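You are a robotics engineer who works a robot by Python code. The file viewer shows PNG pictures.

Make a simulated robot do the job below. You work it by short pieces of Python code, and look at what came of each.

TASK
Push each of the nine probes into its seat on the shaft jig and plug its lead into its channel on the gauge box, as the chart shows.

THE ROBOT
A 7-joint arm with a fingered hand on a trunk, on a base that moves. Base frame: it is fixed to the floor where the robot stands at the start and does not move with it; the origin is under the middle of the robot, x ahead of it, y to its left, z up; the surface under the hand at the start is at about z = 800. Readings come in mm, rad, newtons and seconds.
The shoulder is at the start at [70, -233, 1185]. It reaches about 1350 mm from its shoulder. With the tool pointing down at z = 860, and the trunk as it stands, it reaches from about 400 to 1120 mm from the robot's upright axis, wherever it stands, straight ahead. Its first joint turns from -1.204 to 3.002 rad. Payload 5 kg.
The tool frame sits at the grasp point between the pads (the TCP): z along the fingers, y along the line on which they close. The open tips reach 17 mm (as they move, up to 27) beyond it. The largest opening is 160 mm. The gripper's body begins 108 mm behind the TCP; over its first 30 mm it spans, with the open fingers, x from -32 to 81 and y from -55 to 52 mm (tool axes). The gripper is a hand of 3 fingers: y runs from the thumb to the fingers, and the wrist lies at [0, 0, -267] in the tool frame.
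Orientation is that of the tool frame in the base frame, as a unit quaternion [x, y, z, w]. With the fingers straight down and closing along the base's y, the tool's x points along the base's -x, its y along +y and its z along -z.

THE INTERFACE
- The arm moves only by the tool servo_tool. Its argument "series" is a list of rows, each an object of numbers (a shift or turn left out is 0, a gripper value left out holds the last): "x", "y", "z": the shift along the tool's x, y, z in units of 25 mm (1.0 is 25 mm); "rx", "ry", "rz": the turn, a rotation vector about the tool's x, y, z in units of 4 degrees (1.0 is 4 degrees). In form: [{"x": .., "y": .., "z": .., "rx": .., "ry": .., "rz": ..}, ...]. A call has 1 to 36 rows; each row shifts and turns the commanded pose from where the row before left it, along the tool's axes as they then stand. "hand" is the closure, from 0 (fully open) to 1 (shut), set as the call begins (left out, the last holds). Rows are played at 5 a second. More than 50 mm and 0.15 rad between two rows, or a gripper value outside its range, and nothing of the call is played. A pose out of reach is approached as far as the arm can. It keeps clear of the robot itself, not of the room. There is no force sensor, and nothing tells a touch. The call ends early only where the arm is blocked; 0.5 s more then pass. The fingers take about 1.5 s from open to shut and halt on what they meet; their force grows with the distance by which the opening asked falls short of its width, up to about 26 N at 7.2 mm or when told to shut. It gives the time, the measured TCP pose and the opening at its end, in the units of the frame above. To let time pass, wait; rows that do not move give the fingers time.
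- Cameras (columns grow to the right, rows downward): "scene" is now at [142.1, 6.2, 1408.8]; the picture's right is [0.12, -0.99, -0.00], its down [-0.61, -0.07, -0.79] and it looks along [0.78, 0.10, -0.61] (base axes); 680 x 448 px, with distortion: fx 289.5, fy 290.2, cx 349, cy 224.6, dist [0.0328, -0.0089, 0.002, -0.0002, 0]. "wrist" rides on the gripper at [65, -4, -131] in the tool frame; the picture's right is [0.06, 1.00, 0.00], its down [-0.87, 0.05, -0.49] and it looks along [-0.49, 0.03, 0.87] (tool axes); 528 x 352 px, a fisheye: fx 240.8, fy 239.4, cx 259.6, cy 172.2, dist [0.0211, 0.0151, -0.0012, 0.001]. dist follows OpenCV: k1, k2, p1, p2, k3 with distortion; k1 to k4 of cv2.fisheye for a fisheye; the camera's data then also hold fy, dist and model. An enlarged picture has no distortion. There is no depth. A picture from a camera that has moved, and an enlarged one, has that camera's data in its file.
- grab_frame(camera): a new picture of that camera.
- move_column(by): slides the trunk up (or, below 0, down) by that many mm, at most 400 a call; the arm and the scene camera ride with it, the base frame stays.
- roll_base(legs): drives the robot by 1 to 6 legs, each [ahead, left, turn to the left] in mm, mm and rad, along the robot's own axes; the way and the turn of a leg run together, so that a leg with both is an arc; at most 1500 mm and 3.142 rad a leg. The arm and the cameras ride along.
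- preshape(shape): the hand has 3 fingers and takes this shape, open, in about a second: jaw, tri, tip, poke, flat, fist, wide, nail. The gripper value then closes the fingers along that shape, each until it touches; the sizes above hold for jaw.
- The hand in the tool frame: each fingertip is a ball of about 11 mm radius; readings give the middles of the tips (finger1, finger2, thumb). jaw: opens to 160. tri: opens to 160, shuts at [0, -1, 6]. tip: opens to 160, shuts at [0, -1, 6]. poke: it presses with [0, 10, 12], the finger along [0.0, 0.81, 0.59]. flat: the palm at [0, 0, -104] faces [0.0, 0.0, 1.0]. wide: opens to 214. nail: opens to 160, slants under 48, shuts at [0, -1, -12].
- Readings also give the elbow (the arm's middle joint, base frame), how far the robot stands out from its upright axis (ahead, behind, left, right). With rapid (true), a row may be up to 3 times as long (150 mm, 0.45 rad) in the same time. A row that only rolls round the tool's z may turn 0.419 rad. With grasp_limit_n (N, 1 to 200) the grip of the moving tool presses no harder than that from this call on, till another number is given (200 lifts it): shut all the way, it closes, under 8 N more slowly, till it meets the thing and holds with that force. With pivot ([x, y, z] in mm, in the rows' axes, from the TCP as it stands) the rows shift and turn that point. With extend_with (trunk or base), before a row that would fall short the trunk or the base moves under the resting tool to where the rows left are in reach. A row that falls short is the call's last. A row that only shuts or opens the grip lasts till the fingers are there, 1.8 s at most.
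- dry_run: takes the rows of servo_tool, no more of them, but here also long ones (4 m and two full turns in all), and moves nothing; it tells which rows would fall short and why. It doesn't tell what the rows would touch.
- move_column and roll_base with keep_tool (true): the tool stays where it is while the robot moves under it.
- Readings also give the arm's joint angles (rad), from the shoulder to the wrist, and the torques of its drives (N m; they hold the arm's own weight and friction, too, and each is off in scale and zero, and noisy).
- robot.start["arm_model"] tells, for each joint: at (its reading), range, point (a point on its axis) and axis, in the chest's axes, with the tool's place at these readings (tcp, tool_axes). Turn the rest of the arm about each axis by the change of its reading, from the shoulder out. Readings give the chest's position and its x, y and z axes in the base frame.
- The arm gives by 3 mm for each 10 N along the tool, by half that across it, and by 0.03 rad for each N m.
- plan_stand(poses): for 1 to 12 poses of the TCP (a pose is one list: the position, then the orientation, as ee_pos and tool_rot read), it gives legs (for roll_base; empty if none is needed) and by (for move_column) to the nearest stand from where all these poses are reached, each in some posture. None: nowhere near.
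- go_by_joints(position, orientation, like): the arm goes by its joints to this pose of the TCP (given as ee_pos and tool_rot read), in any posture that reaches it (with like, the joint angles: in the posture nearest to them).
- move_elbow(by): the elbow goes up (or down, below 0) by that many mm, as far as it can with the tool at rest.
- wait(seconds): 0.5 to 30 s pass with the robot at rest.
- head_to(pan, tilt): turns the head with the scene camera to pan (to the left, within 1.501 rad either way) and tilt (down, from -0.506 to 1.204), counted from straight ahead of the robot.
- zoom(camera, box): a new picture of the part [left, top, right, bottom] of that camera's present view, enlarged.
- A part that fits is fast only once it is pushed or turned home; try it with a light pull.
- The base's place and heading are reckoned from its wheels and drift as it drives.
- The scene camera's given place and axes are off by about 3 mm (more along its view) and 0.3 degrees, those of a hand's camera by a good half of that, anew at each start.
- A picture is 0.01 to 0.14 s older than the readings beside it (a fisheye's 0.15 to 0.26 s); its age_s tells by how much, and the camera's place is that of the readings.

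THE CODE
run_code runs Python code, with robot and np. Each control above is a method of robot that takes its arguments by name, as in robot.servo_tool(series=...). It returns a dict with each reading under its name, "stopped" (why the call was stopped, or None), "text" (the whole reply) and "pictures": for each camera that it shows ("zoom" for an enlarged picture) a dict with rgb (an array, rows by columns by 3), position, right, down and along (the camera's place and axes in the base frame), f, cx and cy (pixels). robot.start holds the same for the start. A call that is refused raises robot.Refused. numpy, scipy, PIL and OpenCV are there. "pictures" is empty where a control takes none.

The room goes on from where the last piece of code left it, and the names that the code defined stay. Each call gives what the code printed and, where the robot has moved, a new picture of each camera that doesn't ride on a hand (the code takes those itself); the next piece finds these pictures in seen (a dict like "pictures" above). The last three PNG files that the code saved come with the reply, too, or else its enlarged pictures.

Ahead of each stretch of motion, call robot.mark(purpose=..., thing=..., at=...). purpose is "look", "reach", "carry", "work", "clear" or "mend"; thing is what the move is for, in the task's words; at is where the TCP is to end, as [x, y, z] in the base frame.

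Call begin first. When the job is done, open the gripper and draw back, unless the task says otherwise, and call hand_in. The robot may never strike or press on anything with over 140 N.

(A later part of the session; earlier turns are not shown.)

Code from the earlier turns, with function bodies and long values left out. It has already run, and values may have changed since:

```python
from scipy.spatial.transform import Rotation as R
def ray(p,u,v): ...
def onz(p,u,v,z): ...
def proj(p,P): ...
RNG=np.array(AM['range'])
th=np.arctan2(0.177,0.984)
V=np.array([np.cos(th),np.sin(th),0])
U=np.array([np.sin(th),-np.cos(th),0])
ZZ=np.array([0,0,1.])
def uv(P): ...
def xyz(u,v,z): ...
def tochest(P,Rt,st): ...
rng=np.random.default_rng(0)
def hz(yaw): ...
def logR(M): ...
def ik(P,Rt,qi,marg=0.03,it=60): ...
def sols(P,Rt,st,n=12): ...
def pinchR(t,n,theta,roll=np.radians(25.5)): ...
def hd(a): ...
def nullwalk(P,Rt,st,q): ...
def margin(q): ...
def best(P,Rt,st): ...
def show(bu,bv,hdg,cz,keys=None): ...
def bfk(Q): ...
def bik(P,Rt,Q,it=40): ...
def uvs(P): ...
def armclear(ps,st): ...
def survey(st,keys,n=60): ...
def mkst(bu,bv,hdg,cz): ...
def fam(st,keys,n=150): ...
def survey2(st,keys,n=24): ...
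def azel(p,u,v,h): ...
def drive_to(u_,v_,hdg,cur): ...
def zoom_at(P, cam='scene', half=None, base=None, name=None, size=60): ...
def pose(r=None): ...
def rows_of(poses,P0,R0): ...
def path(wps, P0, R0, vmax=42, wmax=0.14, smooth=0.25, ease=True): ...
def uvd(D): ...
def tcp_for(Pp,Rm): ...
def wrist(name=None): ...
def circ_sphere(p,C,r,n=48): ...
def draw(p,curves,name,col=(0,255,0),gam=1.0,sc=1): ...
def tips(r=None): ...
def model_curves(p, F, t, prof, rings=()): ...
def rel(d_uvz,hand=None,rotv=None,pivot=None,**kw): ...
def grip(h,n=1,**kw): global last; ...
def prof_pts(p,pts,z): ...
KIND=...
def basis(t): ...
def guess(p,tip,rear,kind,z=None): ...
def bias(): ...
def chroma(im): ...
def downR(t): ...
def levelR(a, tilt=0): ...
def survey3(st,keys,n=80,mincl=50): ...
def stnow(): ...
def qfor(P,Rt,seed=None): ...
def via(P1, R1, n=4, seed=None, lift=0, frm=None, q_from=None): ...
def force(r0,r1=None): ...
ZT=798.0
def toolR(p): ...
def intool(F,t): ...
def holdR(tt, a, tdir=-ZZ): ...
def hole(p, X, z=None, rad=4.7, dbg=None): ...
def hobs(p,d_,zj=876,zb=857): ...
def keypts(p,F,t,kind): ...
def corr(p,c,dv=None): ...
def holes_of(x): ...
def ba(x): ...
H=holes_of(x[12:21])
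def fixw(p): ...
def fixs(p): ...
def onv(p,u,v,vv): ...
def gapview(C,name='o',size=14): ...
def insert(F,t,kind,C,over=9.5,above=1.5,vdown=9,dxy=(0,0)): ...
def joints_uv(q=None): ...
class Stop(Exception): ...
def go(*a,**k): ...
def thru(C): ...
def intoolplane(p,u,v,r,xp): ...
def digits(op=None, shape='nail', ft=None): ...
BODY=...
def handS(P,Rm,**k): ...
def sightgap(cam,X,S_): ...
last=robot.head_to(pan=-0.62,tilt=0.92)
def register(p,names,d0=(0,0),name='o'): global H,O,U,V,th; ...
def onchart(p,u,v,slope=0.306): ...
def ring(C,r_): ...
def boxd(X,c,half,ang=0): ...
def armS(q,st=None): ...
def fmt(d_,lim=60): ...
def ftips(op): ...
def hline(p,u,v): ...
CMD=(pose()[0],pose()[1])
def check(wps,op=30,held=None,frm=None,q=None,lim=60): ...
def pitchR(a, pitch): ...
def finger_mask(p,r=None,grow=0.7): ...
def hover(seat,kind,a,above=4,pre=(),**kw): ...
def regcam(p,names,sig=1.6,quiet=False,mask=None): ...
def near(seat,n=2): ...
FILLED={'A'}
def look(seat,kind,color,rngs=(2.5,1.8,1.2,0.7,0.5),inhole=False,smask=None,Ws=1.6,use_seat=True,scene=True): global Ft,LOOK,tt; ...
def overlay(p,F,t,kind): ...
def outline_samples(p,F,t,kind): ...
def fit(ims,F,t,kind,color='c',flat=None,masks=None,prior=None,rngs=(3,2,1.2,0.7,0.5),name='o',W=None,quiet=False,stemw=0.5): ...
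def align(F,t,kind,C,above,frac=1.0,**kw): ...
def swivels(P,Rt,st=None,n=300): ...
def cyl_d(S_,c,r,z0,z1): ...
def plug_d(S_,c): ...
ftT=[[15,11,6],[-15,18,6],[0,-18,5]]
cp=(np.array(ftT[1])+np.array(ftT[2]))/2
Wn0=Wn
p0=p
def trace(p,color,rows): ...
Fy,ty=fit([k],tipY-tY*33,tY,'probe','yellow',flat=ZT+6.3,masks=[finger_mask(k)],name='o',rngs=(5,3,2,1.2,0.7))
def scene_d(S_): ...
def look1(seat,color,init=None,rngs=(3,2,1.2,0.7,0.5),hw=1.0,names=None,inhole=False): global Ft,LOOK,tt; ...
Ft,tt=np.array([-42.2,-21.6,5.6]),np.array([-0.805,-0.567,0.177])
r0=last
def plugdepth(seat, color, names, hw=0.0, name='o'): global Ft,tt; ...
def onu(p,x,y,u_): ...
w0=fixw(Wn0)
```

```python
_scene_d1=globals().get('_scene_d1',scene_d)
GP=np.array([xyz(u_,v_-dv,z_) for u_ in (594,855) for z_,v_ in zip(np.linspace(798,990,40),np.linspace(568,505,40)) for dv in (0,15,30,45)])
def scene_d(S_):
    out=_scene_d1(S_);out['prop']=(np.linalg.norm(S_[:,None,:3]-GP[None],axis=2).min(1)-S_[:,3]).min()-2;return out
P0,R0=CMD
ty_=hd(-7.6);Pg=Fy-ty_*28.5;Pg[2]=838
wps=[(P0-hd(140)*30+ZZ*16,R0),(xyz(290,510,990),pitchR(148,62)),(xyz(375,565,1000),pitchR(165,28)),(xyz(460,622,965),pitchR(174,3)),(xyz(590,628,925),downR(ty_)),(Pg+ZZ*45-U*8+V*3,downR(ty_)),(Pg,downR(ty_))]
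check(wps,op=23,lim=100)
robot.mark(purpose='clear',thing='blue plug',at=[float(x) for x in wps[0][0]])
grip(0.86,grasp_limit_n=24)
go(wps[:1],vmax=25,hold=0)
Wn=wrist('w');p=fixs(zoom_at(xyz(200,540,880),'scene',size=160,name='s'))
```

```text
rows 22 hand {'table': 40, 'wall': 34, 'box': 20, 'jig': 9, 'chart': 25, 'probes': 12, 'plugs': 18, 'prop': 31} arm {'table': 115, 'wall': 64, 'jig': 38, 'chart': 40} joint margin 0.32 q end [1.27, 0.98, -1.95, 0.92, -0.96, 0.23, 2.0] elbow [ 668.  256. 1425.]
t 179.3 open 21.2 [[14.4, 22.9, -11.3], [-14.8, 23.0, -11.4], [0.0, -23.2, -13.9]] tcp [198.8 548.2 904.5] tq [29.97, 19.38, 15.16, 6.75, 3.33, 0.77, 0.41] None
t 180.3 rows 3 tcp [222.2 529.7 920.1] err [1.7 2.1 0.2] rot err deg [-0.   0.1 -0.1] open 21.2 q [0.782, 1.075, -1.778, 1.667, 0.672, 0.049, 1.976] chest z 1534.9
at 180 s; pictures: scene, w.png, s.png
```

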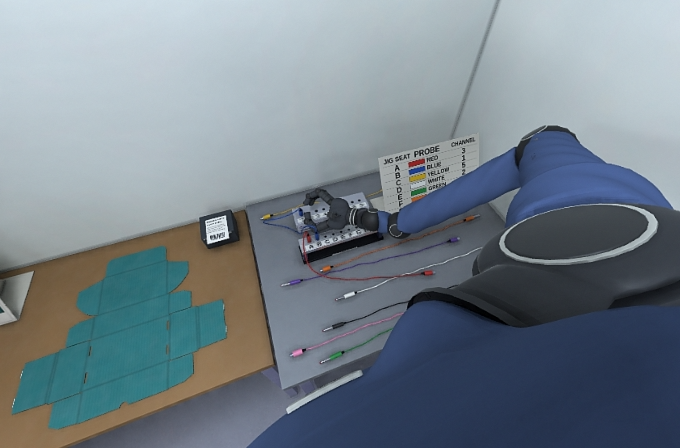

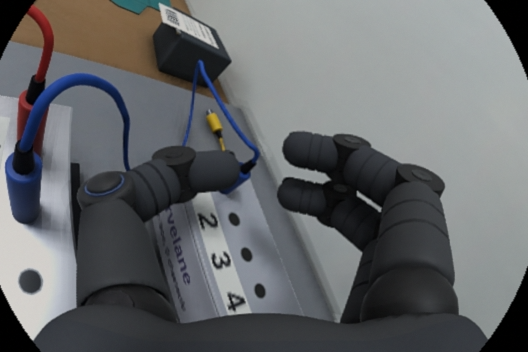

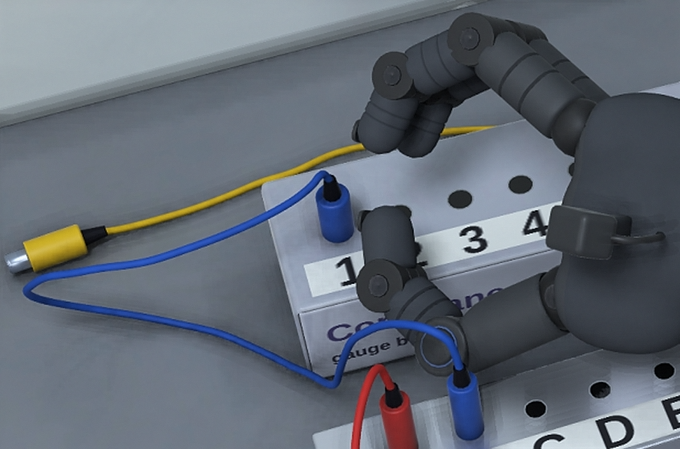

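```python
robot.mark(purpose='reach',thing='yellow probe',at=[float(Pg[0]),float(Pg[1]),799.0])
go(wps[1:],hold=1)
print(uv(last['elbow']))
def pickfit(F,t,kind,color,rngs=(4,2.5,1.5,0.8,0.5),size=46,**kw):
    global KP
    Wn=wrist();k=fixw(zoom_at(F-t*8,'wrist',base=Wn,size=size));KP=k
    return fit([k],F,t,kind,color,flat=ZT+KIND[kind]['r'],masks=[finger_mask(k)],rngs=rngs,**kw)
Fy,ty=pickfit(Fy,ty,'probe','yellow')
draw(fixw(zoom_at(Pg-ZZ*30,'wrist',size=75)),[],'w2',gam=0.6,sc=1)
```

```text
t 186.0 rows 23 tcp [674.7 621.3 839.3] err [0.5 0.1 1.3] rot err deg [ 0.2  0.  -0. ] open 21.0 q [1.304, 1.007, -1.963, 0.962, -0.963, 0.209, 2.019] chest z 1532.6
[ 675.8  249.5 1433.7]
fit F [702.6 616.5 804.3] t [0.991, -0.132, 0.0] yaw -7.6 n [213] ball [15] rms 0.13
at 186 s; pictures: scene, o.png, w2.png
```

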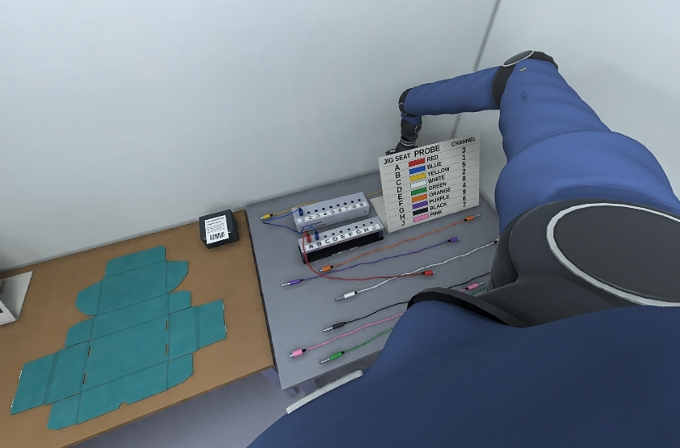

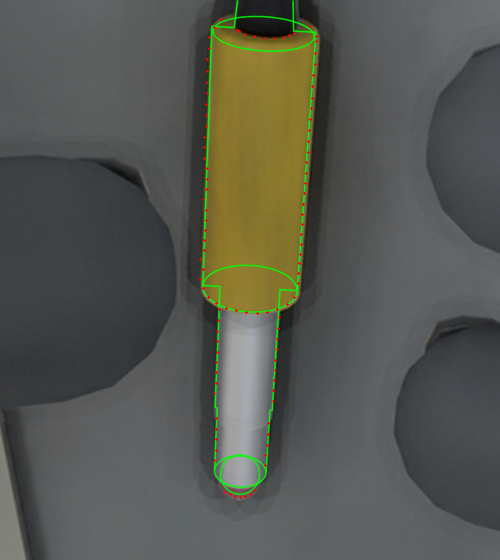

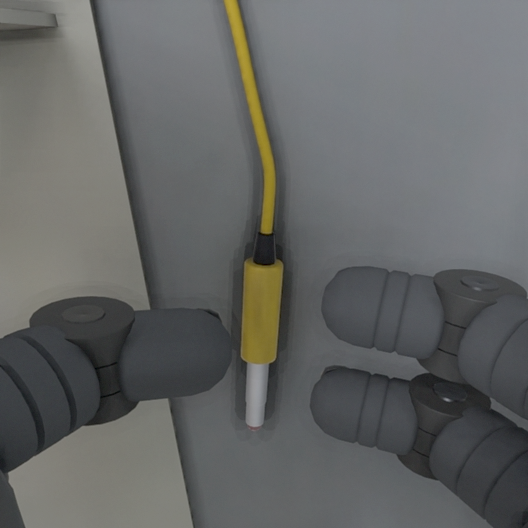

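```python
def descend(F,t,s0=28.5,z=798.0,yaw=None):
    global r0
    b=bias();b[2]=0;Rg=downR(t if yaw is None else hd(yaw));Pg=F-t*s0-b;Pg[2]=z-1.0
    r0=last;go([(Pg+ZZ*14,Rg),(Pg,Rg)],vmax=14,hold=1);print('force',force(r0),'off',uvd(pose()[0]-(F-t*s0)))
descend(Fy,ty)
draw(fixw(zoom_at(pose()[0],'wrist',size=50)),[],'w2',gam=0.6,sc=1)
```

```text
t 187.4 rows 6 tcp [675.3 620.  798. ] err [ 1.4 -0.2  1. ] rot err deg [ 0.2  0.  -0. ] open 21.4 q [1.232, 0.963, -1.948, 0.883, -0.92, 0.232, 2.005] chest z 1532.6
force [-0.6  0.   1. ] off [ 1.  -0.2 -6.3]
at 187 s; pictures: scene, w2.png
```

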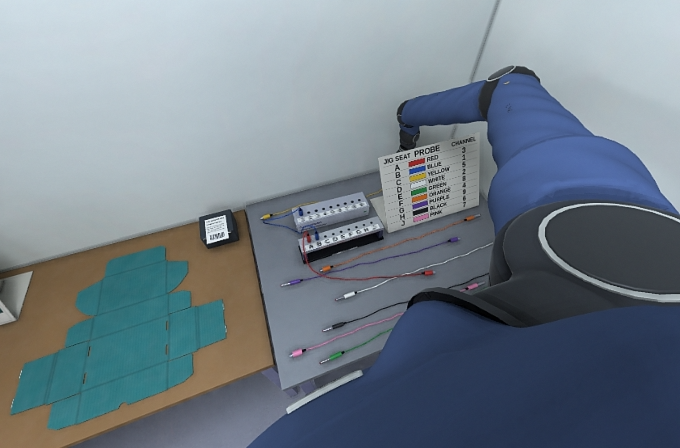

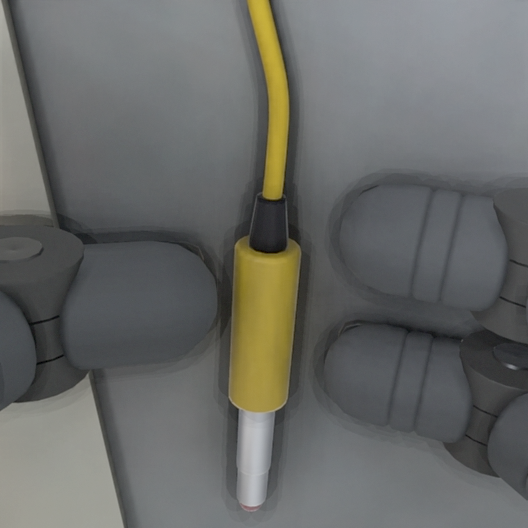

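```python
rel([-1.3,0,-1.0],vmax=4,hold=0);print(force(r0))
grip(1.0,n=5,grasp_limit_n=5)
robot.mark(purpose='carry',thing='yellow probe to seat C',at=[float(x) for x in H['C']+ZZ*65])
rel([-3,2,36],vmax=9,hold=1)
def heldfit(F,t,kind,color,rngs=(4,2.5,1.5,0.8,0.5),zt=-3.7,**kw):
    # one wrist view; the depth in the hand is known from earlier grasps
    global Ft,tt
    P,Rm=pose();k=fixw(zoom_at(F-t*4,'wrist',size=46))
    F,t=fit([k],F,t,kind,color,masks=[finger_mask(k)],rngs=rngs,prior=lambda F2,t2:np.array([0.5*((F2-P)@Rm[:,2]-zt),0.5*30*(t2@Rm[:,2])]),**kw);Ft,tt=intool(F,t);return F,t
P,Rm=pose();F,t=heldfit(P+Rm@np.array([-27,-2.6,-3.7]),Rm@np.array([-0.982,-0.19,0]),'probe','yellow')
```

```text
t 188.2 rows 2 tcp [674.9 620.1 797.8] err [ 2.2 -0.1  1.8] rot err deg [ 0.2 -0.2 -0. ] open 21.3 q [1.232, 0.963, -1.948, 0.883, -0.918, 0.23, 2.007] chest z 1532.6
[ 0.1 -0.1  3. ]
t 189.6 open 7.7 [[15.5, 13.2, -12.2], [-14.9, 13.4, -11.6], [0.1, -15.6, -14.2]] tcp [672.8 621.1 797.7] tq [39.98, 10.78, 10.95, -2.58, -0.05, 0.02, 0.48] None
t 191.3 rows 7 tcp [671.1 622.8 833.5] err [1.5 0.5 1.5] rot err deg [ 0.2  0.  -0. ] open 6.3 q [1.299, 1.0, -1.969, 0.956, -0.955, 0.211, 2.026] chest z 1532.5
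fit F [700.  618.3 838.6] t [0.975, -0.22, 0.014] yaw -12.7 n [140] ball [13] rms 0.10
in tool: F [-29.2  -0.6  -5.2] t [-0.996, -0.089, -0.017] roll -5.1 tilt -1.0 dist [('11.0', 's 44.8'), ('14.3', 's 15.4'), ('19.8', 's 27.2')]
at 191 s; pictures: scene, o.png
```

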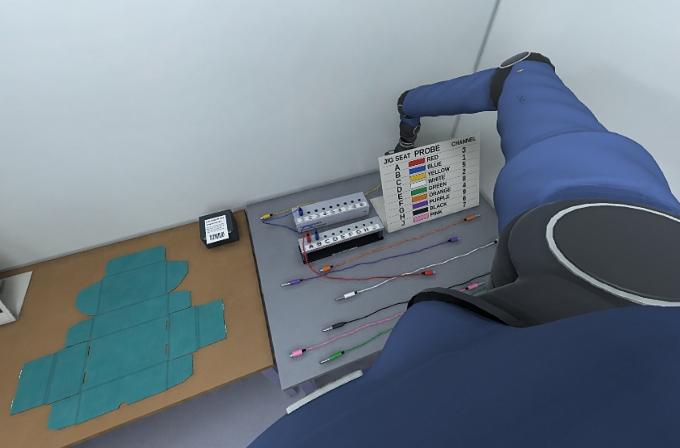

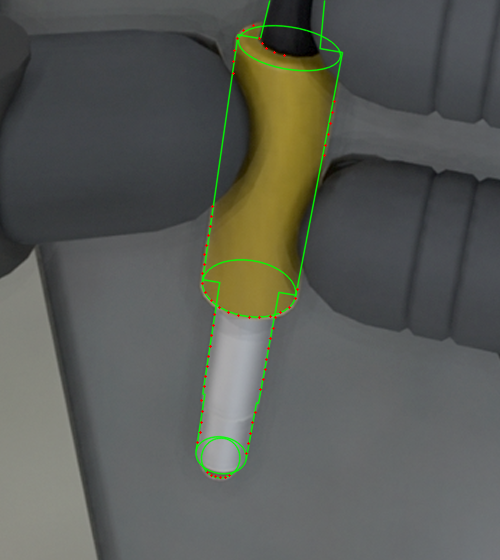

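```python
tt=np.array([-0.985,-0.172,0.0]);tt/=np.linalg.norm(tt);Ft=np.array([-28.5,-2.4,-3.7])
pre=[(xyz(610,628,915),downR(hd(-7))),(xyz(470,622,990),pitchR(175,5)),(xyz(320,600,1075),pitchR(170,30)),(xyz(180,535,1105),pitchR(155,60)),(xyz(185,450,1075),pitchR(140,82)),(xyz(255,415,1025),holdR(tt,133))]
wps=hover('C','probe',133,above=5,pre=pre)
check(wps,op=4,held=(Ft,tt),lim=100)
go(wps,hold=2,grasp_limit_n=24)
F,t,C=look('C','probe','yellow')
p=fixs(zoom_at(xyz(200,520,880),'scene',size=220,name='s'))
```

```text
rows 24 hand {'table': 44, 'wall': 39, 'box': 97, 'jig': 3, 'chart': 18, 'probes': 18, 'prop': 33} arm {'table': 94, 'wall': 64, 'jig': 117, 'chart': 44} joint margin 0.23 q end [0.53, 1.1, -1.73, 1.78, 1.03, 0.11, 2.38] elbow [ 749.   91. 1285.]
t 197.2 rows 26 tcp [257.  415.2 943.1] err [2.  1.4 1.3] rot err deg [ 0.1 -0.2  0. ] open 1.3 q [0.534, 1.107, -1.735, 1.784, 1.03, 0.11, 2.368] chest z 1535.8
  reg ['C', 'D', 'E'] shift [-1.6  0.5 -0.8] max res 1.1
  reg ['D', 'E', '2', '3', '4', '5', '6', '7', '8', '9'] shift [-0.1 -0.6  0.8] max res 1.0
fit F [263.2 413.2 914.5] t [0.127, 0.021, -0.992] yaw 9.3 n [123, 46] ball [15, 0] rms 0.16
in tool: F [-28.1  -0.8  -7.2] t [-0.995, -0.067, -0.074] roll -3.8 tilt -4.2 dist [('11.2', 's 43.1'), ('12.9', 's 13.2'), ('17.5', 's 26.9')]
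tip-hole [7.9 1.8 5.6] lean [7.3 1.2]
at 197 s; pictures: scene, o.png, s.png
```

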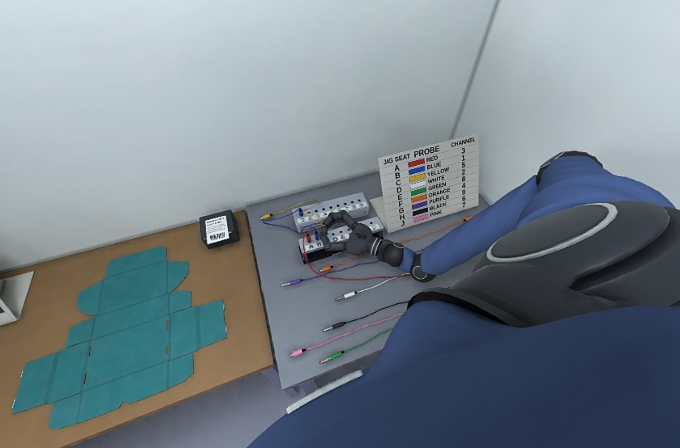

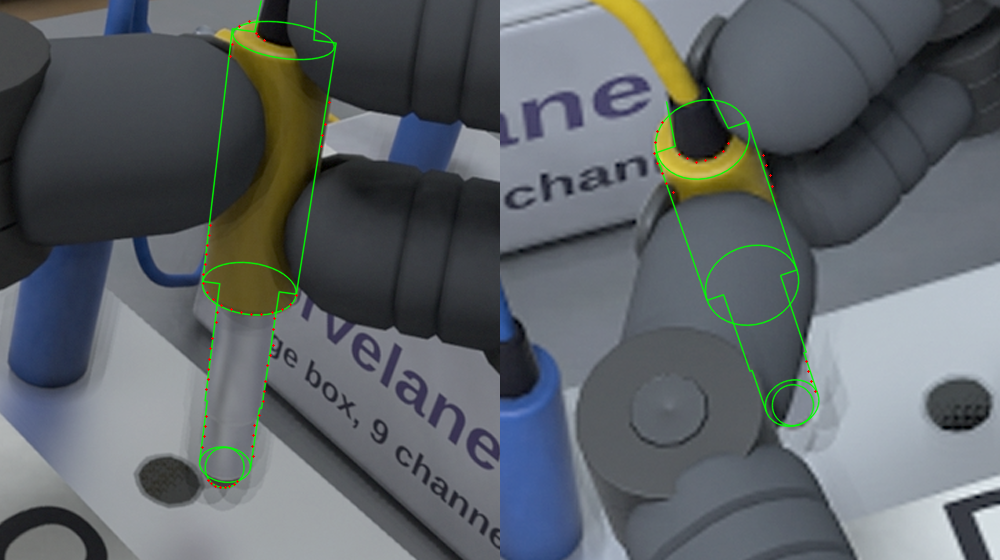

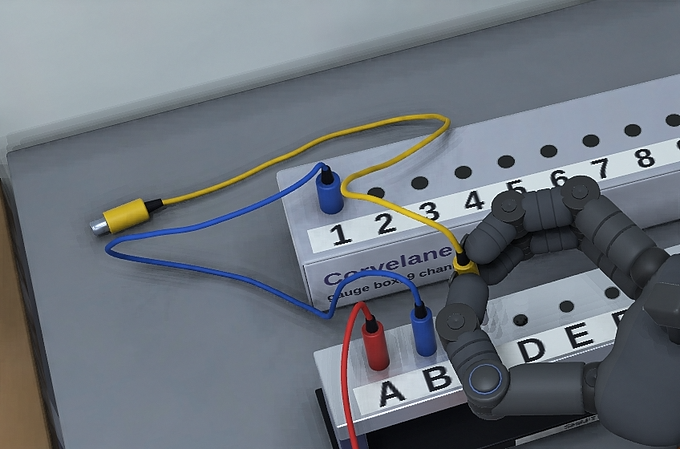

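```python
def flushclear(seat,a=133):
    Ri=holdR(tt,a);P1=H[seat]-Ri@Ft;S_=handS(P1,Ri,ft=last['fingertips']);print('at flush',uv(P1),fmt(scene_d(S_),60))
flushclear('C')
align(F,t,'probe',C,3.0,frac=0.85,hold=2,vmax=10)
F,t,C=look('C','probe','yellow')
```

```text
at flush [255.3 415.1 904. ] {'table': 36, 'jig': -4, 'probes': 12}
shift [-7.9 -1.8 -2.6] turn 6.3
t 198.4 rows 5 tcp [254.1 412.3 940.6] err [ 0.4 -0.7  0.5] rot err deg [-0.  -0.2 -0.1] open 1.3 q [0.499, 1.073, -1.712, 1.738, 1.086, 0.159, 2.47] chest z 1535.8
  reg ['C', 'D', 'E'] shift [ 0.4  1.  -0.4] max res 0.7
  reg ['D', 'E', '3', '4', '5', '6', '7', '8', '9'] shift [-0.3 -0.6  1. ] max res 1.0
fit F [259.6 413.  910.7] t [0.036, 0.03, -0.999] yaw 39.9 n [89, 34] ball [7, 0] rms 0.14
in tool: F [-29.4   1.   -5.6] t [-0.997, -0.037, -0.064] roll -2.1 tilt -3.7 dist [('11.7', 's 44.1'), ('12.3', 's 14.0'), ('19.2', 's 28.5')]
tip-hole [1.3 1.9 1.6] lean [2.1 1.7]
at 198 s; pictures: scene, o.png
```

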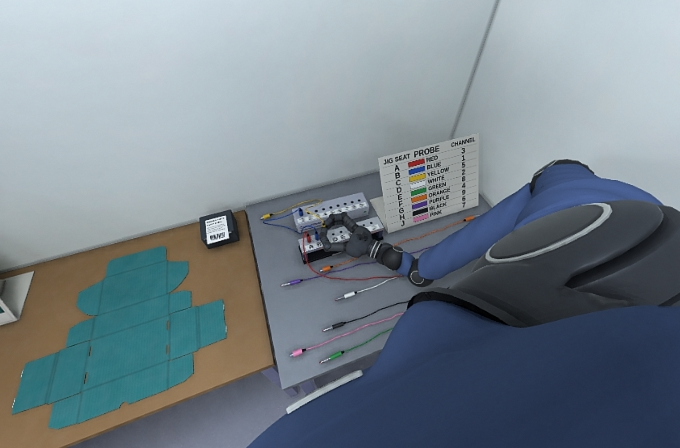

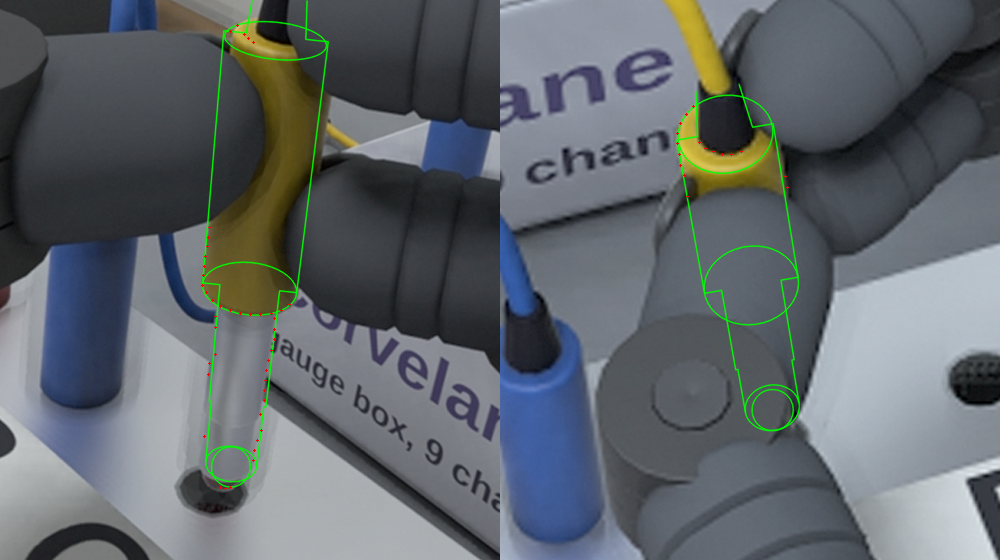

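```python
Ft=np.array([-28.1,-0.8,-7.2]);tt=np.array([-0.995,-0.067,-0.074]);tt/=np.linalg.norm(tt)
F,t,C=look('C','probe','yellow',rngs=(1.5,1.2,0.8,0.5))
```

```text
reg ['C', 'D', 'E'] shift [ 0.3  1.  -0.5] max res 0.6
  reg ['D', 'E', '3', '4', '5', '6', '7', '8', '9'] shift [-0.3 -0.6  1. ] max res 1.0
fit F [259.6 412.9 910.6] t [0.034, 0.028, -0.999] yaw 39.0 n [95, 33] ball [8, 0] rms 0.13
in tool: F [-29.4   1.   -5.6] t [-0.997, -0.041, -0.065] roll -2.3 tilt -3.7 dist [('11.6', 's 44.1'), ('12.3', 's 14.0'), ('19.2', 's 28.5')]
tip-hole [1.2 1.8 1.5] lean [2.  1.6]
at 198 s; pictures: o.png
```

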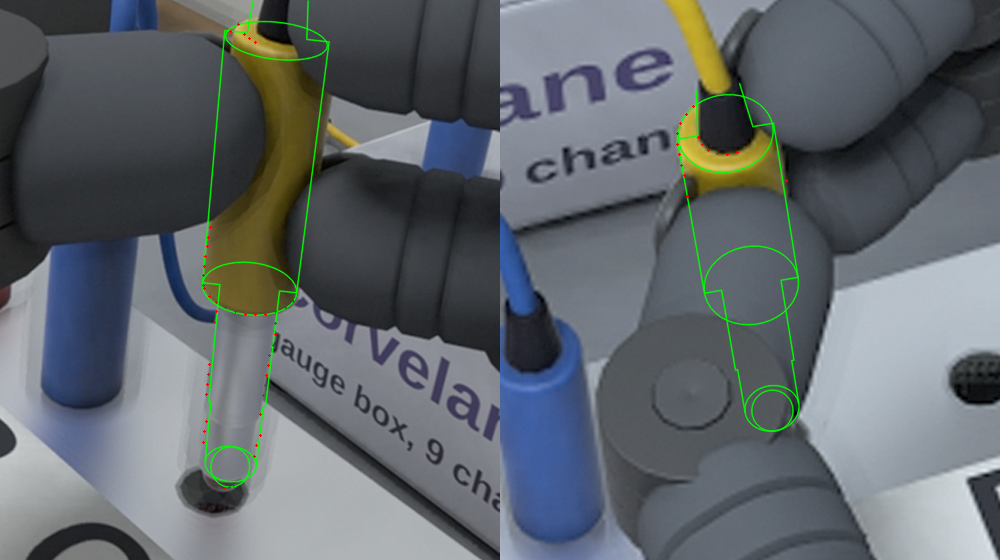

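```python
robot.mark(purpose='work',thing='push yellow probe into seat C',at=[float(x) for x in pose()[0]-ZZ*36])
r0=last;P0,R0=CMD;D=-1.4*hd(42)
go([(P0+D,R0),(P0+D-ZZ*0.5,R0),(P0+D-ZZ*9,R0)],vmax=4,hold=1)
print(force(r0))
g=gapview(H['C'],size=25)
```

```text
t 199.7 rows 5 tcp [254.4 411.7 931.7] err [ 1.7 -0.4  0.6] rot err deg [-0.2 -0.3 -0. ] open 1.4 q [0.489, 1.061, -1.709, 1.719, 1.089, 0.164, 2.47] chest z 1535.8
[0.8 1.9 0.5]
at 200 s; pictures: scene, o.png
```

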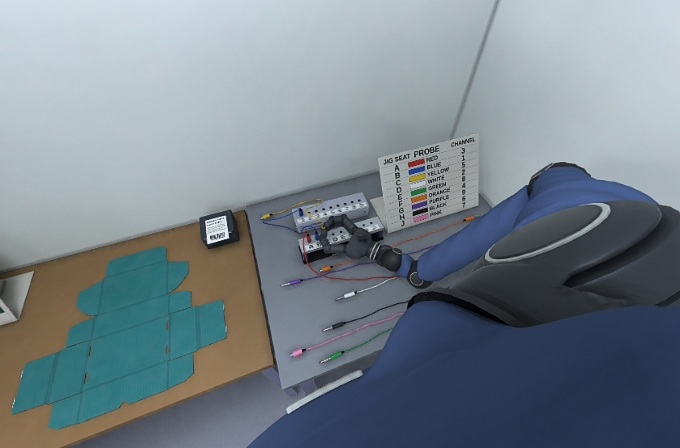

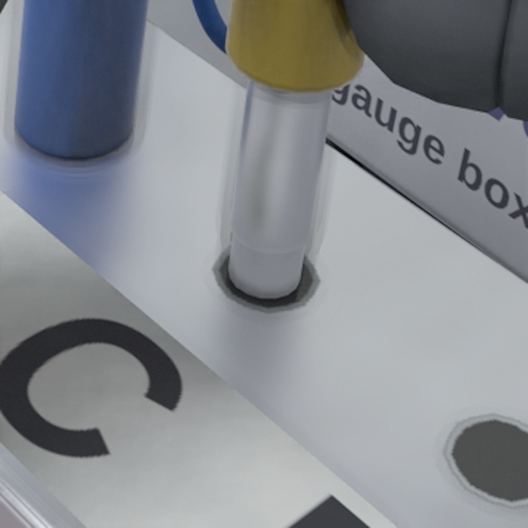

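```python
P0,R0=CMD;print('pitch',np.degrees(np.arcsin(R0[2,2])))
dR=R.from_rotvec(np.cross(ZZ,hd(133))*np.radians(2.5)).as_matrix();R1=dR@R0
print(fmt(scene_d(handS(P0-ZZ*27,R1,ft=last['fingertips'])),40))
go([(P0-ZZ*14,R0),(P0-ZZ*29,R1)],vmax=7,hold=0);print(force(r0))
go([(P0-ZZ*35,R1)],vmax=3,hold=1);print(force(r0))
def flushview(seat,names,r=6.3,name='o'):
    Wn=wrist();wide=fixw(zoom_at(H[seat]+ZZ*12,'wrist',base=Wn,size=70));wide=regcam(wide,names,mask=finger_mask(wide,grow=4)) if names else wide
    g=fixw(zoom_at(H[seat]+ZZ*2,'wrist',base=Wn,size=16));g['position']=g['position']+wide.get('shift',0);draw(g,[proj(g,ring(H[seat],r))],name,gam=0.6,sc=1)
flushview('C',['D','E'])
```

```text
pitch 3.4643878034454962
{'jig': 2, 'probes': 12}
t 201.3 rows 6 tcp [255.  414.1 906.2] err [2.2 2.  4.1] rot err deg [ 0.5 -0.3 -0.1] open 1.6 q [0.492, 1.044, -1.723, 1.682, 1.075, 0.15, 2.491] chest z 1534.1
[ 3.2  0.2 13.9]
t 202.4 rows 5 tcp [254.8 414.  904.3] err [2.1 1.9 8.2] rot err deg [ 0.3 -0.3 -0.1] open 1.3 q [0.489, 1.038, -1.719, 1.674, 1.075, 0.152, 2.492] chest z 1534.8
[ 3.5 -1.5 24.8]
  reg ['D', 'E'] shift [-0.2  1.1  0.1] max res 0.2
at 202 s; pictures: scene, o.png
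```

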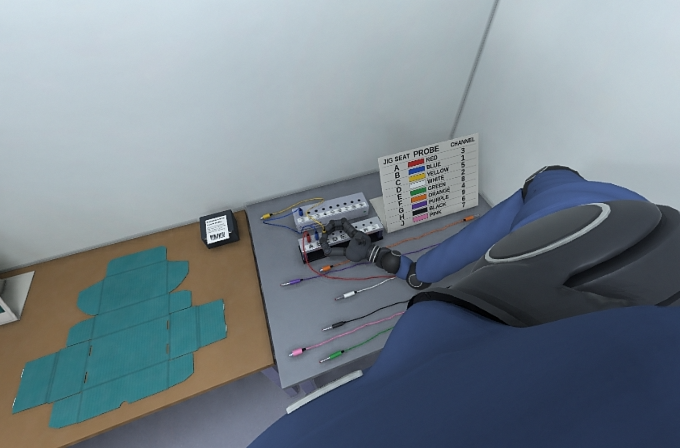

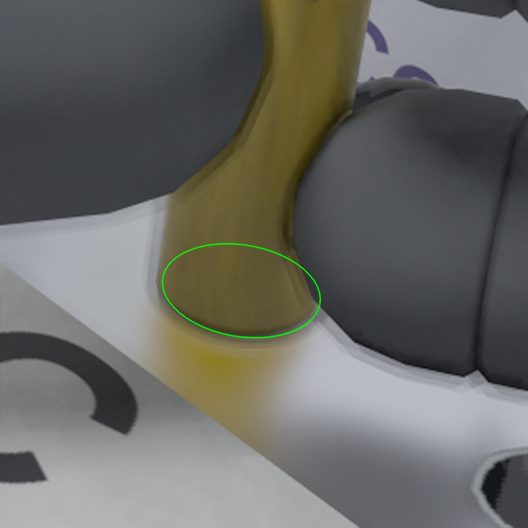

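```python
P0,R0=CMD
go([(P0+ZZ*8,R0)],vmax=8,hold=0,grasp_limit_n=6);print(force(r0))
go([(P0+ZZ*10.5,R0)],vmax=3,hold=1);print(force(r0))
flushview('C',['D','E'])
p=fixs(zoom_at(xyz(60,628,806),'scene',size=70));draw(p,[],'s',gam=0.8,sc=1)
```

```text
t 203.5 rows 3 tcp [255.7 412.6 904.4] err [3.  0.6 0.3] rot err deg [ 0.  -0.3 -0. ] open 2.1 q [0.489, 1.045, -1.719, 1.686, 1.07, 0.148, 2.482] chest z 1534.1
[5.5 1.5 4. ]
t 204.4 rows 4 tcp [255.8 412.1 904.9] err [ 3.1  0.  -1.7] rot err deg [-0.  -0.2 -0. ] open 2.4 q [0.487, 1.047, -1.717, 1.689, 1.068, 0.148, 2.48] chest z 1534.2
[ 2.3  3.1 -2.3]
  reg ['D', 'E'] shift [-0.7  0.8 -0.9] max res 0.3
at 204 s; pictures: scene, o.png, s.png
```

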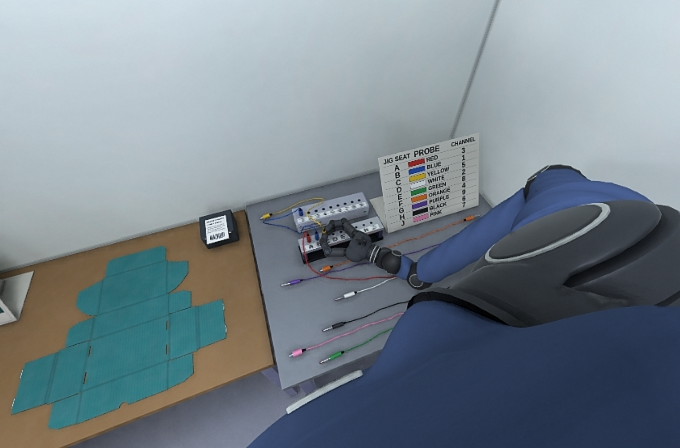

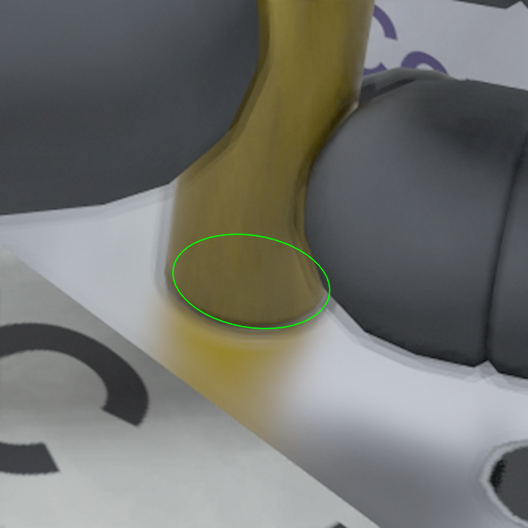

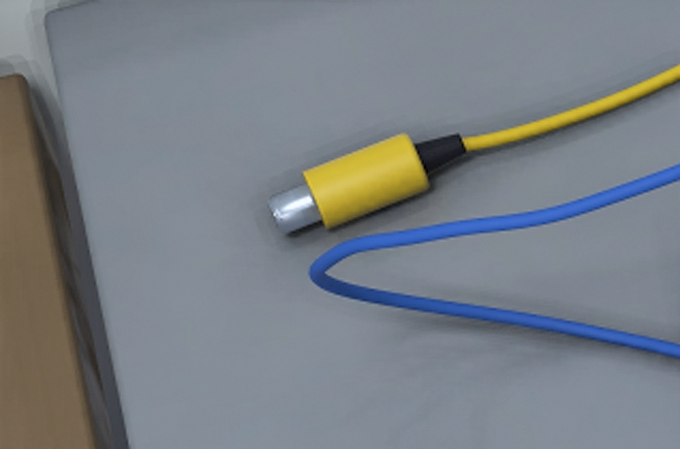

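```python
FILLED.add('C')
Fp,tp=guess(p,(278,213),(465,145),'plug');Fp,tp=fit([p],Fp,tp,'plug','yellow',flat=ZT+8,name='o')
def best_q(P,Rt,st=None,n=150,mincl=15):
    st=st or stnow();p_,Rc=tochest(np.array(P,float),Rt,st)
    Q=np.c_[rng.uniform(0,2.2,n),rng.uniform(0,1.8,n),rng.uniform(-2.56,0,n),rng.uniform(.4,2.2,n),rng.uniform(-1.4,1.4,n),rng.uniform(-1.8,1.8,n),rng.uniform(-2.9,2.9,n)]
    Q,e,ps=bik(np.array([p_]*n),np.array([Rc]*n),Q,45);m=np.minimum(Q-RNG[:,0],RNG[:,1]-Q).min(1);m[(e>1)|(Q[:,2]>0.3)|(Q[:,1]>1.9)]=-9
    for j in np.argsort(-m)[:25]:
        if m[j]<-1: break
        d=scene_d(armS(Q[j],st))
        if min(d.values())>mincl: return m[j],Q[j],d
    return -9,None,{}
def showq(tag,P,Rt,st=None,ft=None):
    m,q,d=best_q(P,Rt,st);print(tag,'hand',fmt(scene_d(handS(P,Rt,ft=ft or ftT)),30),'m %.2f'%m,None if q is None else np.round(q,2).tolist(),fmt(d,60));return q
for thd in (50,57):
    Rm=pinchR(tp,-ZZ,np.radians(thd),roll=np.radians(17));P=Fp-tp*24+ZZ*5-Rm@cp
    showq('pick %d'%thd,P,Rm)
for a in (0,45,135,160,180,225,315):
    Rm=pinchR(-ZZ,hd(a),np.radians(57),roll=np.radians(17));showq('ins %d'%a,H['5']+ZZ*25-hd(a)*5-Rm@cp,Rm)
```

```text
fit F [ 58.8 640.8 806. ] t [-0.99, -0.14, -0.0] yaw -172.0 n [155] ball [0] rms 0.10
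pick 50 hand {'table': 1, 'wall': 20, 'box': 5} m 0.82 [1.1, 0.58, -1.74, 0.86, -0.54, 0.75, 1.88] {'wall': 20}
pick 57 hand {'table': 1, 'wall': 18, 'box': -1} m 0.77 [1.07, 0.57, -1.79, 0.8, -0.37, 0.9, 1.96] {'wall': 18}
ins 0 hand {'box': 1} m 0.12 [1.49, 0.43, -2.3, 1.31, -1.35, -0.09, 2.48] {}
ins 45 hand {'box': 1, 'probes': 24} m 0.35 [0.22, 0.52, -0.42, 1.75, -0.02, -1.66, -0.41] {}
ins 135 hand {'box': 1} m 0.80 [0.57, 1.14, -1.01, 1.71, -0.63, -0.27, -0.64] {}
ins 160 hand {'box': 1, 'chart': 18} m 0.90 [1.07, 1.14, -1.64, 1.56, -0.56, 0.13, -0.9] {'chart': 18}
ins 180 hand {'box': 1, 'chart': 4} m -9.00 None {}
ins 225 hand {'wall': 24, 'box': 1} m 0.44 [1.39, 0.73, -2.12, 1.0, -1.03, 0.8, -2.06] {'wall': 24}
ins 315 hand {'wall': 27, 'box': 1} m -0.00 [1.49, 0.28, -2.57, 0.94, -1.28, 0.61, 2.91] {'wall': 27}
at 204 s; pictures: o.png
```

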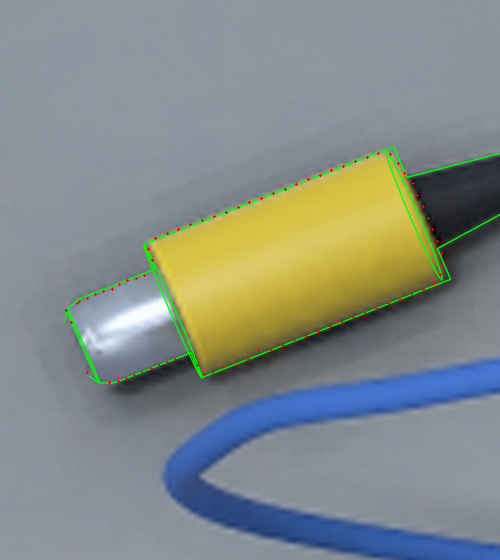

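```python
def pinchpick(F,t,thd=68,rolld=17,s=25,h=4.5):
    Rm=pinchR(t,-ZZ,np.radians(thd),roll=np.radians(rolld));return F-t*s+ZZ*h-Rm@cp,Rm
def pinchins(c,a,thd=68,rolld=17,s=25,h=4.5):
    Rm=pinchR(-ZZ,hd(a),np.radians(thd),roll=np.radians(rolld));return H[c]+ZZ*s-hd(a)*h-Rm@cp,Rm
for st_ in [stnow(),mkst(-150,-260,12,1530),mkst(-150,-260,12,1350),mkst(113,-298,-10,1530)]:
    print('stand',uv([st_[0],st_[1],st_[3]]),np.degrees(st_[2]-th).round())
    for u_,v_,y_ in [(680,190,0),(680,190,-20),(600,100,-25)]:
        showq(' pick %d %d %d'%(u_,v_,y_),*pinchpick(xyz(u_,v_,806),hd(y_)),st=st_)
    for c_,a in [('2',135),('2',165),('6',135),('9',45),('9',10),('7',45),('7',225)]:
        showq(' ins %s %d'%(c_,a),*pinchins(c_,a),st=st_)
```

```text
stand [ 110.4 -298.7 1534.2] 15.0
 pick 680 190 0 hand {'table': 1} m -0.04 [-0.16, -0.09, 0.3, 1.71, 1.51, -0.34, 1.31] {}
 pick 680 190 -20 hand {'table': 1} m -0.06 [1.24, 0.59, -2.62, 1.54, -1.53, -0.11, -0.08] {'jig': 38}
 pick 600 100 -25 hand {'table': 1} m -0.04 [1.21, 0.51, -2.61, 1.68, -1.51, 0.02, 0.16] {}
 ins 2 135 hand {'box': 5, 'plugs': 7} m 0.76 [1.21, 0.98, -1.76, 1.69, -0.7, -0.28, -0.26] {}
 ins 2 165 hand {'box': 5, 'plugs': 17} m 0.71 [1.29, 0.95, -1.86, 1.56, -0.72, 0.03, -0.78] {}
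 ins 6 135 hand {'box': 5} m 0.80 [1.18, 1.14, -1.75, 1.68, -0.66, -0.18, -0.4] {}
 ins 9 45 hand {'box': 5, 'chart': 27} m 0.44 [1.45, 0.95, -2.11, 1.68, -1.02, -0.5, 1.48] {}
 ins 9 10 hand {'box': 5} m 0.30 [1.52, 0.78, -2.23, 1.51, -1.17, -0.25, 2.14] {}
 ins 7 45 hand {'box': 5} m 0.39 [1.44, 0.86, -2.09, 1.67, -1.08, -0.5, 1.58] {}
 ins 7 225 hand {'box': 5} m 0.46 [1.43, 0.85, -2.09, 1.17, -1.01, 0.53, -2.02] {'wall': 60}
stand [-150. -260. 1530.] 12.0
 pick 680 190 0 hand {'table': 1} m 0.33 [-0.5, 1.11, -0.31, 1.68, -0.25, -1.68, -2.34] {}
 pick 680 190 -20 hand {'table': 1} m 0.14 [-0.39, 0.91, -0.13, 1.54, -0.08, -1.86, -2.63] {'jig': 46}
 pick 600 100 -25 hand {'table': 1} m -0.02 [1.16, 0.88, -2.58, 1.57, -1.49, -0.35, -0.16] {}
 ins 2 135 hand {'box': 5, 'plugs': 7} m 0.80 [1.11, 1.26, -1.68, 1.64, -0.66, -0.07, -0.58] {}
 ins 2 165 hand {'box': 5, 'plugs': 17} m 0.71 [1.23, 1.2, -1.79, 1.48, -0.76, 0.21, -1.1] {}
 ins 6 135 hand {'box': 5} m 0.84 [1.12, 1.35, -1.72, 1.52, -0.63, 0.09, -0.71] {}
 ins 9 45 hand {'box': 5, 'chart': 27} m 0.61 [1.32, 1.27, -1.94, 1.6, -0.85, -0.46, 0.98] {}
 ins 9 10 hand {'box': 5} m 0.40 [1.48, 1.09, -2.17, 1.46, -1.06, -0.31, 1.73] {}
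 ins 7 45 hand {'box': 5} m 0.57 [1.36, 1.21, -2.0, 1.65, -0.9, -0.49, 1.1] {}
 ins 7 225 hand {'box': 5} m 0.37 [1.42, 0.94, -2.2, 0.92, -1.1, 0.69, -2.42] {'wall': 50}
stand [-150. -260. 1350.] 12.0
 pick 680 190 0 hand {'table': 1} m 0.07 [0.99, 1.5, -2.25, 1.95, 1.29, -1.93, 2.93] {}
 pick 680 190 -20 hand {'table': 1} m -0.04 [-0.62, 0.98, 0.21, 1.86, 0.03, -2.05, -2.9] {'jig': 46}
 pick 600 100 -25 hand {'table': 1} m -0.21 [1.6, 1.05, -2.78, 1.94, -1.68, -0.35, -0.08] {}
 ins 2 135 hand {'box': 5, 'plugs': 7} m 0.58 [1.67, 1.37, -1.99, 1.82, -0.87, -0.0, -0.44] {}
 ins 2 165 hand {'box': 5, 'plugs': 17} m 0.52 [1.7, 1.3, -2.04, 1.67, -0.94, 0.26, -0.99] {}
 ins 6 135 hand {'box': 5} m 0.55 [1.63, 1.48, -1.94, 1.69, -0.91, 0.11, -0.65] {}
 ins 9 45 hand {'box': 5, 'chart': 27} m 0.32 [1.89, 1.36, -2.24, 1.77, -1.13, -0.38, 1.07] {}
 ins 9 10 hand {'box': 5} m 0.16 [1.94, 1.14, -2.41, 1.65, -1.26, -0.22, 1.79] {}
 ins 7 45 hand {'box': 5} m 0.30 [1.86, 1.29, -2.23, 1.83, -1.16, -0.39, 1.21] {}
 ins 7 225 hand {'box': 5} m 0.19 [1.8, 1.04, -2.36, 1.14, -1.27, 0.69, -2.4] {'wall': 51}
stand [ 113. -298. 1530.] -10.0
 pick 680 190 0 hand {'table': 1} m 0.12 [-0.03, -0.25, 0.06, 1.59, 1.34, -0.14, 1.23] {}
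 pick 680 190 -20 hand {'table': 1} m -0.09 [0.22, -0.33, 0.25, 1.34, 1.56, -0.02, 1.35] {'jig': 42}
 pick 600 100 -25 hand {'table': 1} m -0.11 [0.1, -0.47, 0.29, 1.5, 1.57, 0.09, 1.37] {}
 ins 2 135 hand {'box': 5, 'plugs': 7} m 0.70 [1.32, 0.42, -1.86, 1.43, -0.77, -0.17, -0.32] {}
 ins 2 165 hand {'box': 5, 'plugs': 17} m 0.66 [1.36, 0.37, -1.91, 1.28, -0.79, 0.14, -0.85] {}
 ins 6 135 hand {'box': 5} m 0.72 [1.32, 0.57, -1.84, 1.44, -0.75, -0.1, -0.45] {}
 ins 9 45 hand {'box': 5, 'chart': 27} m 0.43 [1.46, 0.38, -2.1, 1.43, -1.04, -0.4, 1.39] {}
 ins 9 10 hand {'box': 5} m 0.29 [1.5, 0.19, -2.23, 1.21, -1.17, -0.12, 2.02] {}
 ins 7 45 hand {'box': 5} m 0.40 [1.49, 0.27, -2.16, 1.42, -1.04, -0.35, 1.5] {}
 ins 7 225 hand {'box': 5} m 0.35 [1.42, 0.17, -2.21, 0.73, -1.1, 0.74, -2.17] {'wall': 60}
at 204 s; pictures: none, as the robot has not moved
```

```python
P0,R0=CMD
Pr=[(P0-hd(133)*42+ZZ*6,R0),(P0-hd(133)*48+ZZ*95,R0)]
Pg=Fp-tp*53;Pg[2]=850;Rg=downR(tp)
qa,_=qfor(*Pr[-1]);m,qs,d=best_q(Pg,Rg);print(m,np.round(qs,2),d)
w_,qb=via(Pg+ZZ*130,Rg,n=4,seed=qs,frm=Pr[-1],q_from=qa,lift=35)
wps=Pr+w_+[(Pg,Rg)]
check(wps,op=23,lim=100)
for P_,R_ in wps: print(uv(P_).round(),np.round(uvd(R_[:,2]),2),np.round(uvd(R_[:,0]),2))
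```

```text
0.4741176205055265 [ 1.4  0.4 -2.1  1.  -1.   0.1 -0.7] {'table': np.float64(268.7119394663621), 'wall': np.float64(42.765148902653095), 'side': np.float64(557.2503296165819), 'box': np.float64(221.7767892818771), 'jig': np.float64(276.20518005790206), 'chart': np.float64(323.7370008021526), 'black': np.float64(244.19295668327737), 'probes': np.float64(263.2464483514556), 'plugs': np.float64(199.316595824739), 'prop': np.float64(424.85981915985246)}
rows 36 hand {'table': 53, 'wall': 12, 'box': 35, 'jig': 8, 'probes': 12, 'plugs': 58} arm {'table': 56, 'wall': 43, 'side': 120, 'jig': 118, 'chart': 105} joint margin 0.19 q end [1.51, 0.33, -2.37, 1.09, -0.79, 0.3, -0.54] elbow [ 329.  389. 1480.]
[281. 381. 913.] [-0.7  0.7  0. ] [-0.1 -0.1  1. ]
[ 285.  377. 1002.] [-0.7  0.7  0. ] [-0.1 -0.1  1. ]
[ 242.  445. 1022.] [-0.9  0.4 -0.3] [-0.5 -0.6  0.6]
[ 198.  513. 1026.] [-0.8  0.1 -0.6] [-0.1 -1.  -0.1]
[ 155.  580. 1012.] [-0.5 -0.  -0.9] [ 0.7 -0.6 -0.4]
[111. 648. 980.] [ 0.  0. -1.] [1.  0.1 0. ]
[111. 648. 850.] [ 0.  0. -1.] [1.  0.1 0. ]
at 204 s; pictures: none, as the robot has not moved
```

```python
w_,qb=via(Pg+ZZ*120-V*4,Rg,n=4,seed=qs,frm=Pr[-1],q_from=qa,lift=65)
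robot.mark(purpose='clear',thing='yellow probe',at=[float(x) for x in Pr[-1][0]])
grip(0.83,grasp_limit_n=24)
go(Pr[:1],show=False)
robot.mark(purpose='reach',thing='yellow plug',at=[float(Pg[0]),float(Pg[1]),799.0])
go(Pr[1:]+w_+[(Pg-V*2,Rg)],hand=0.86,hold=1,wmax=0.145)
Fp,tp=pickfit(Fp,tp,'plug','yellow')
k=fixw(zoom_at(Pg-ZZ*40,'wrist',size=85));draw(k,[],'w2',gam=0.6,sc=1.3)
p=fixs(zoom_at(xyz(200,520,880),'scene',size=220,name='s'))
```

```text
t 205.8 open 27.2 [[14.9, 23.8, -11.8], [-15.2, 24.2, -10.3], [0.5, -25.1, -13.4]] tcp [253.4 411.3 906.8] tq [19.83, 24.2, 10.75, 8.96, 2.99, 0.97, 0.45] None
t 214.0 rows 35 tcp [112.8 647.6 850.6] err [1.5 1.4 0.6] rot err deg [0.  0.  0.1] open 21.8 q [1.477, 0.386, -2.206, 1.096, -0.923, 0.199, -0.637] chest z 1532.3
fit F [ 62.6 637.5 806. ] t [-0.99, -0.138, 0.0] yaw -172.0 n [130] ball [0] rms 0.07
at 214 s; pictures: scene, o.png, w2.png, s.png
```

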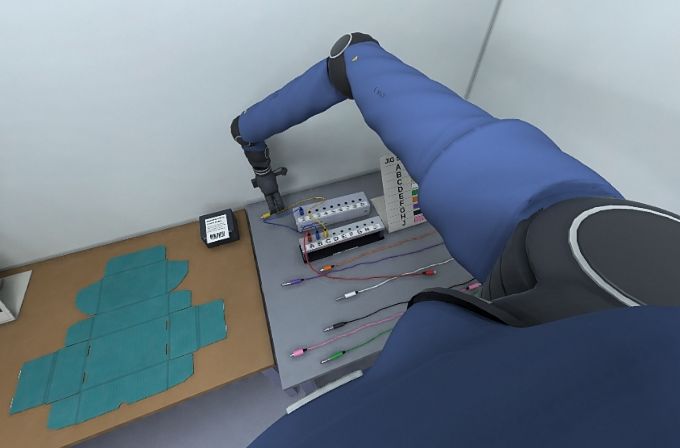

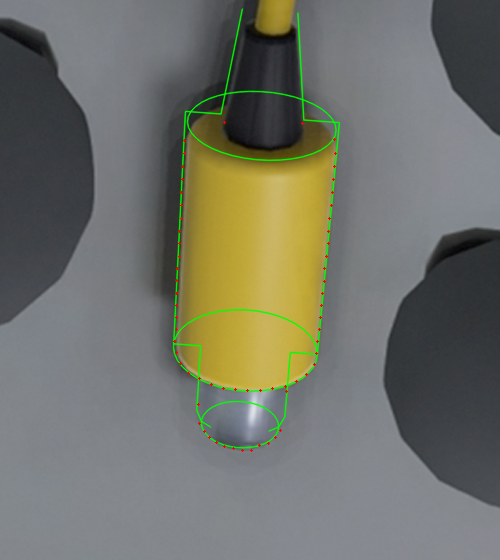

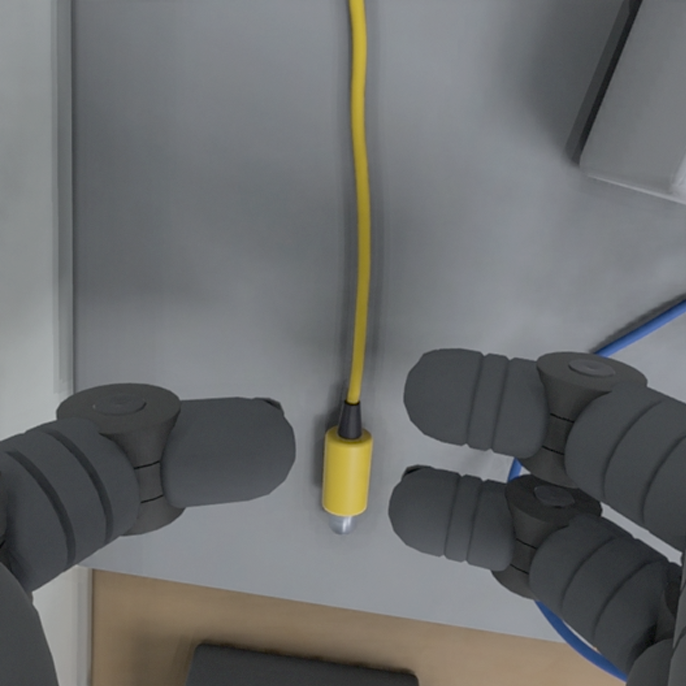

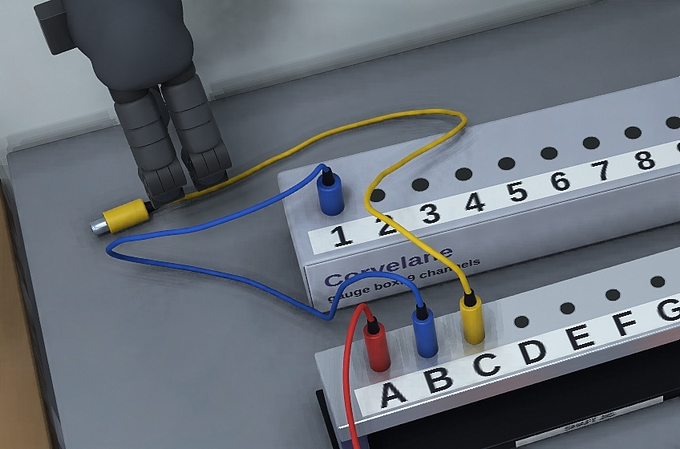

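```python
P,Rm=pose()
p=fixs(zoom_at(P+ZZ*130,'scene',size=170))
draw(p,[proj(p,np.array([P+Rm@np.array(x) for x in [(0,0,0),(0,0,-131),(65,-4,-131)]]))],'s',gam=0.7,sc=1.4)
```

```text
at 214 s; pictures: s.png
```

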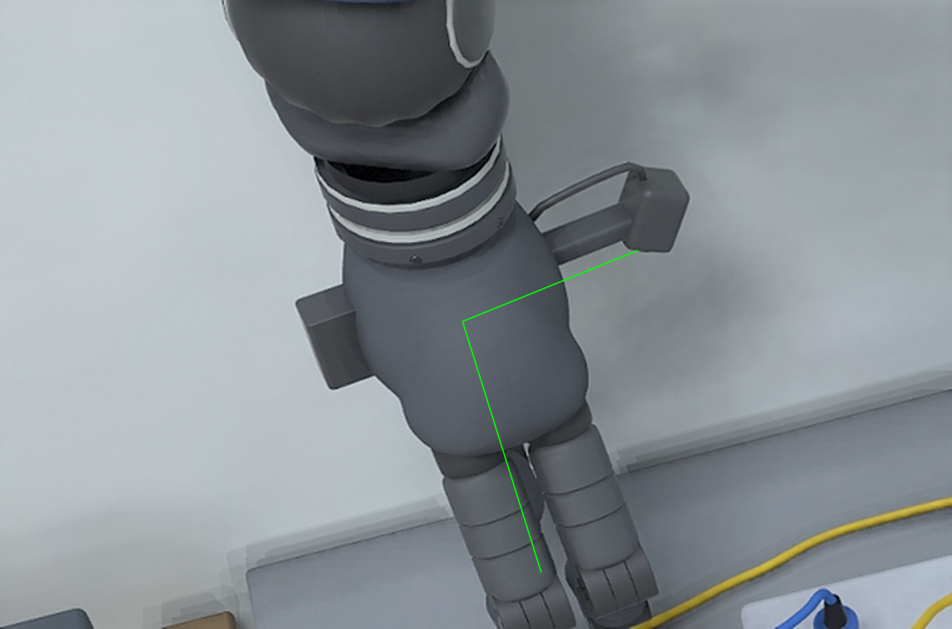

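```python
BODY=np.r_[BODY,[[-38,0,-135,15],[-38,0,-152,15]]]
descend(Fp,tp,s0=54,z=800.0)
k=fixw(zoom_at(pose()[0],'wrist',size=70));draw(k,[],'w2',gam=0.6,sc=1)
```

```text
t 215.5 rows 7 tcp [116.2 643.7 798.4] err [ 1.6  0.2 -0.6] rot err deg [-0.1 -0.1 -0.1] open 21.8 q [1.384, 0.365, -2.168, 1.004, -0.908, 0.173, -0.691] chest z 1534.8
force [-0.2 -0.6  2.7] off [ 0.1 -1.3 -7.6]
at 216 s; pictures: scene, w2.png
```

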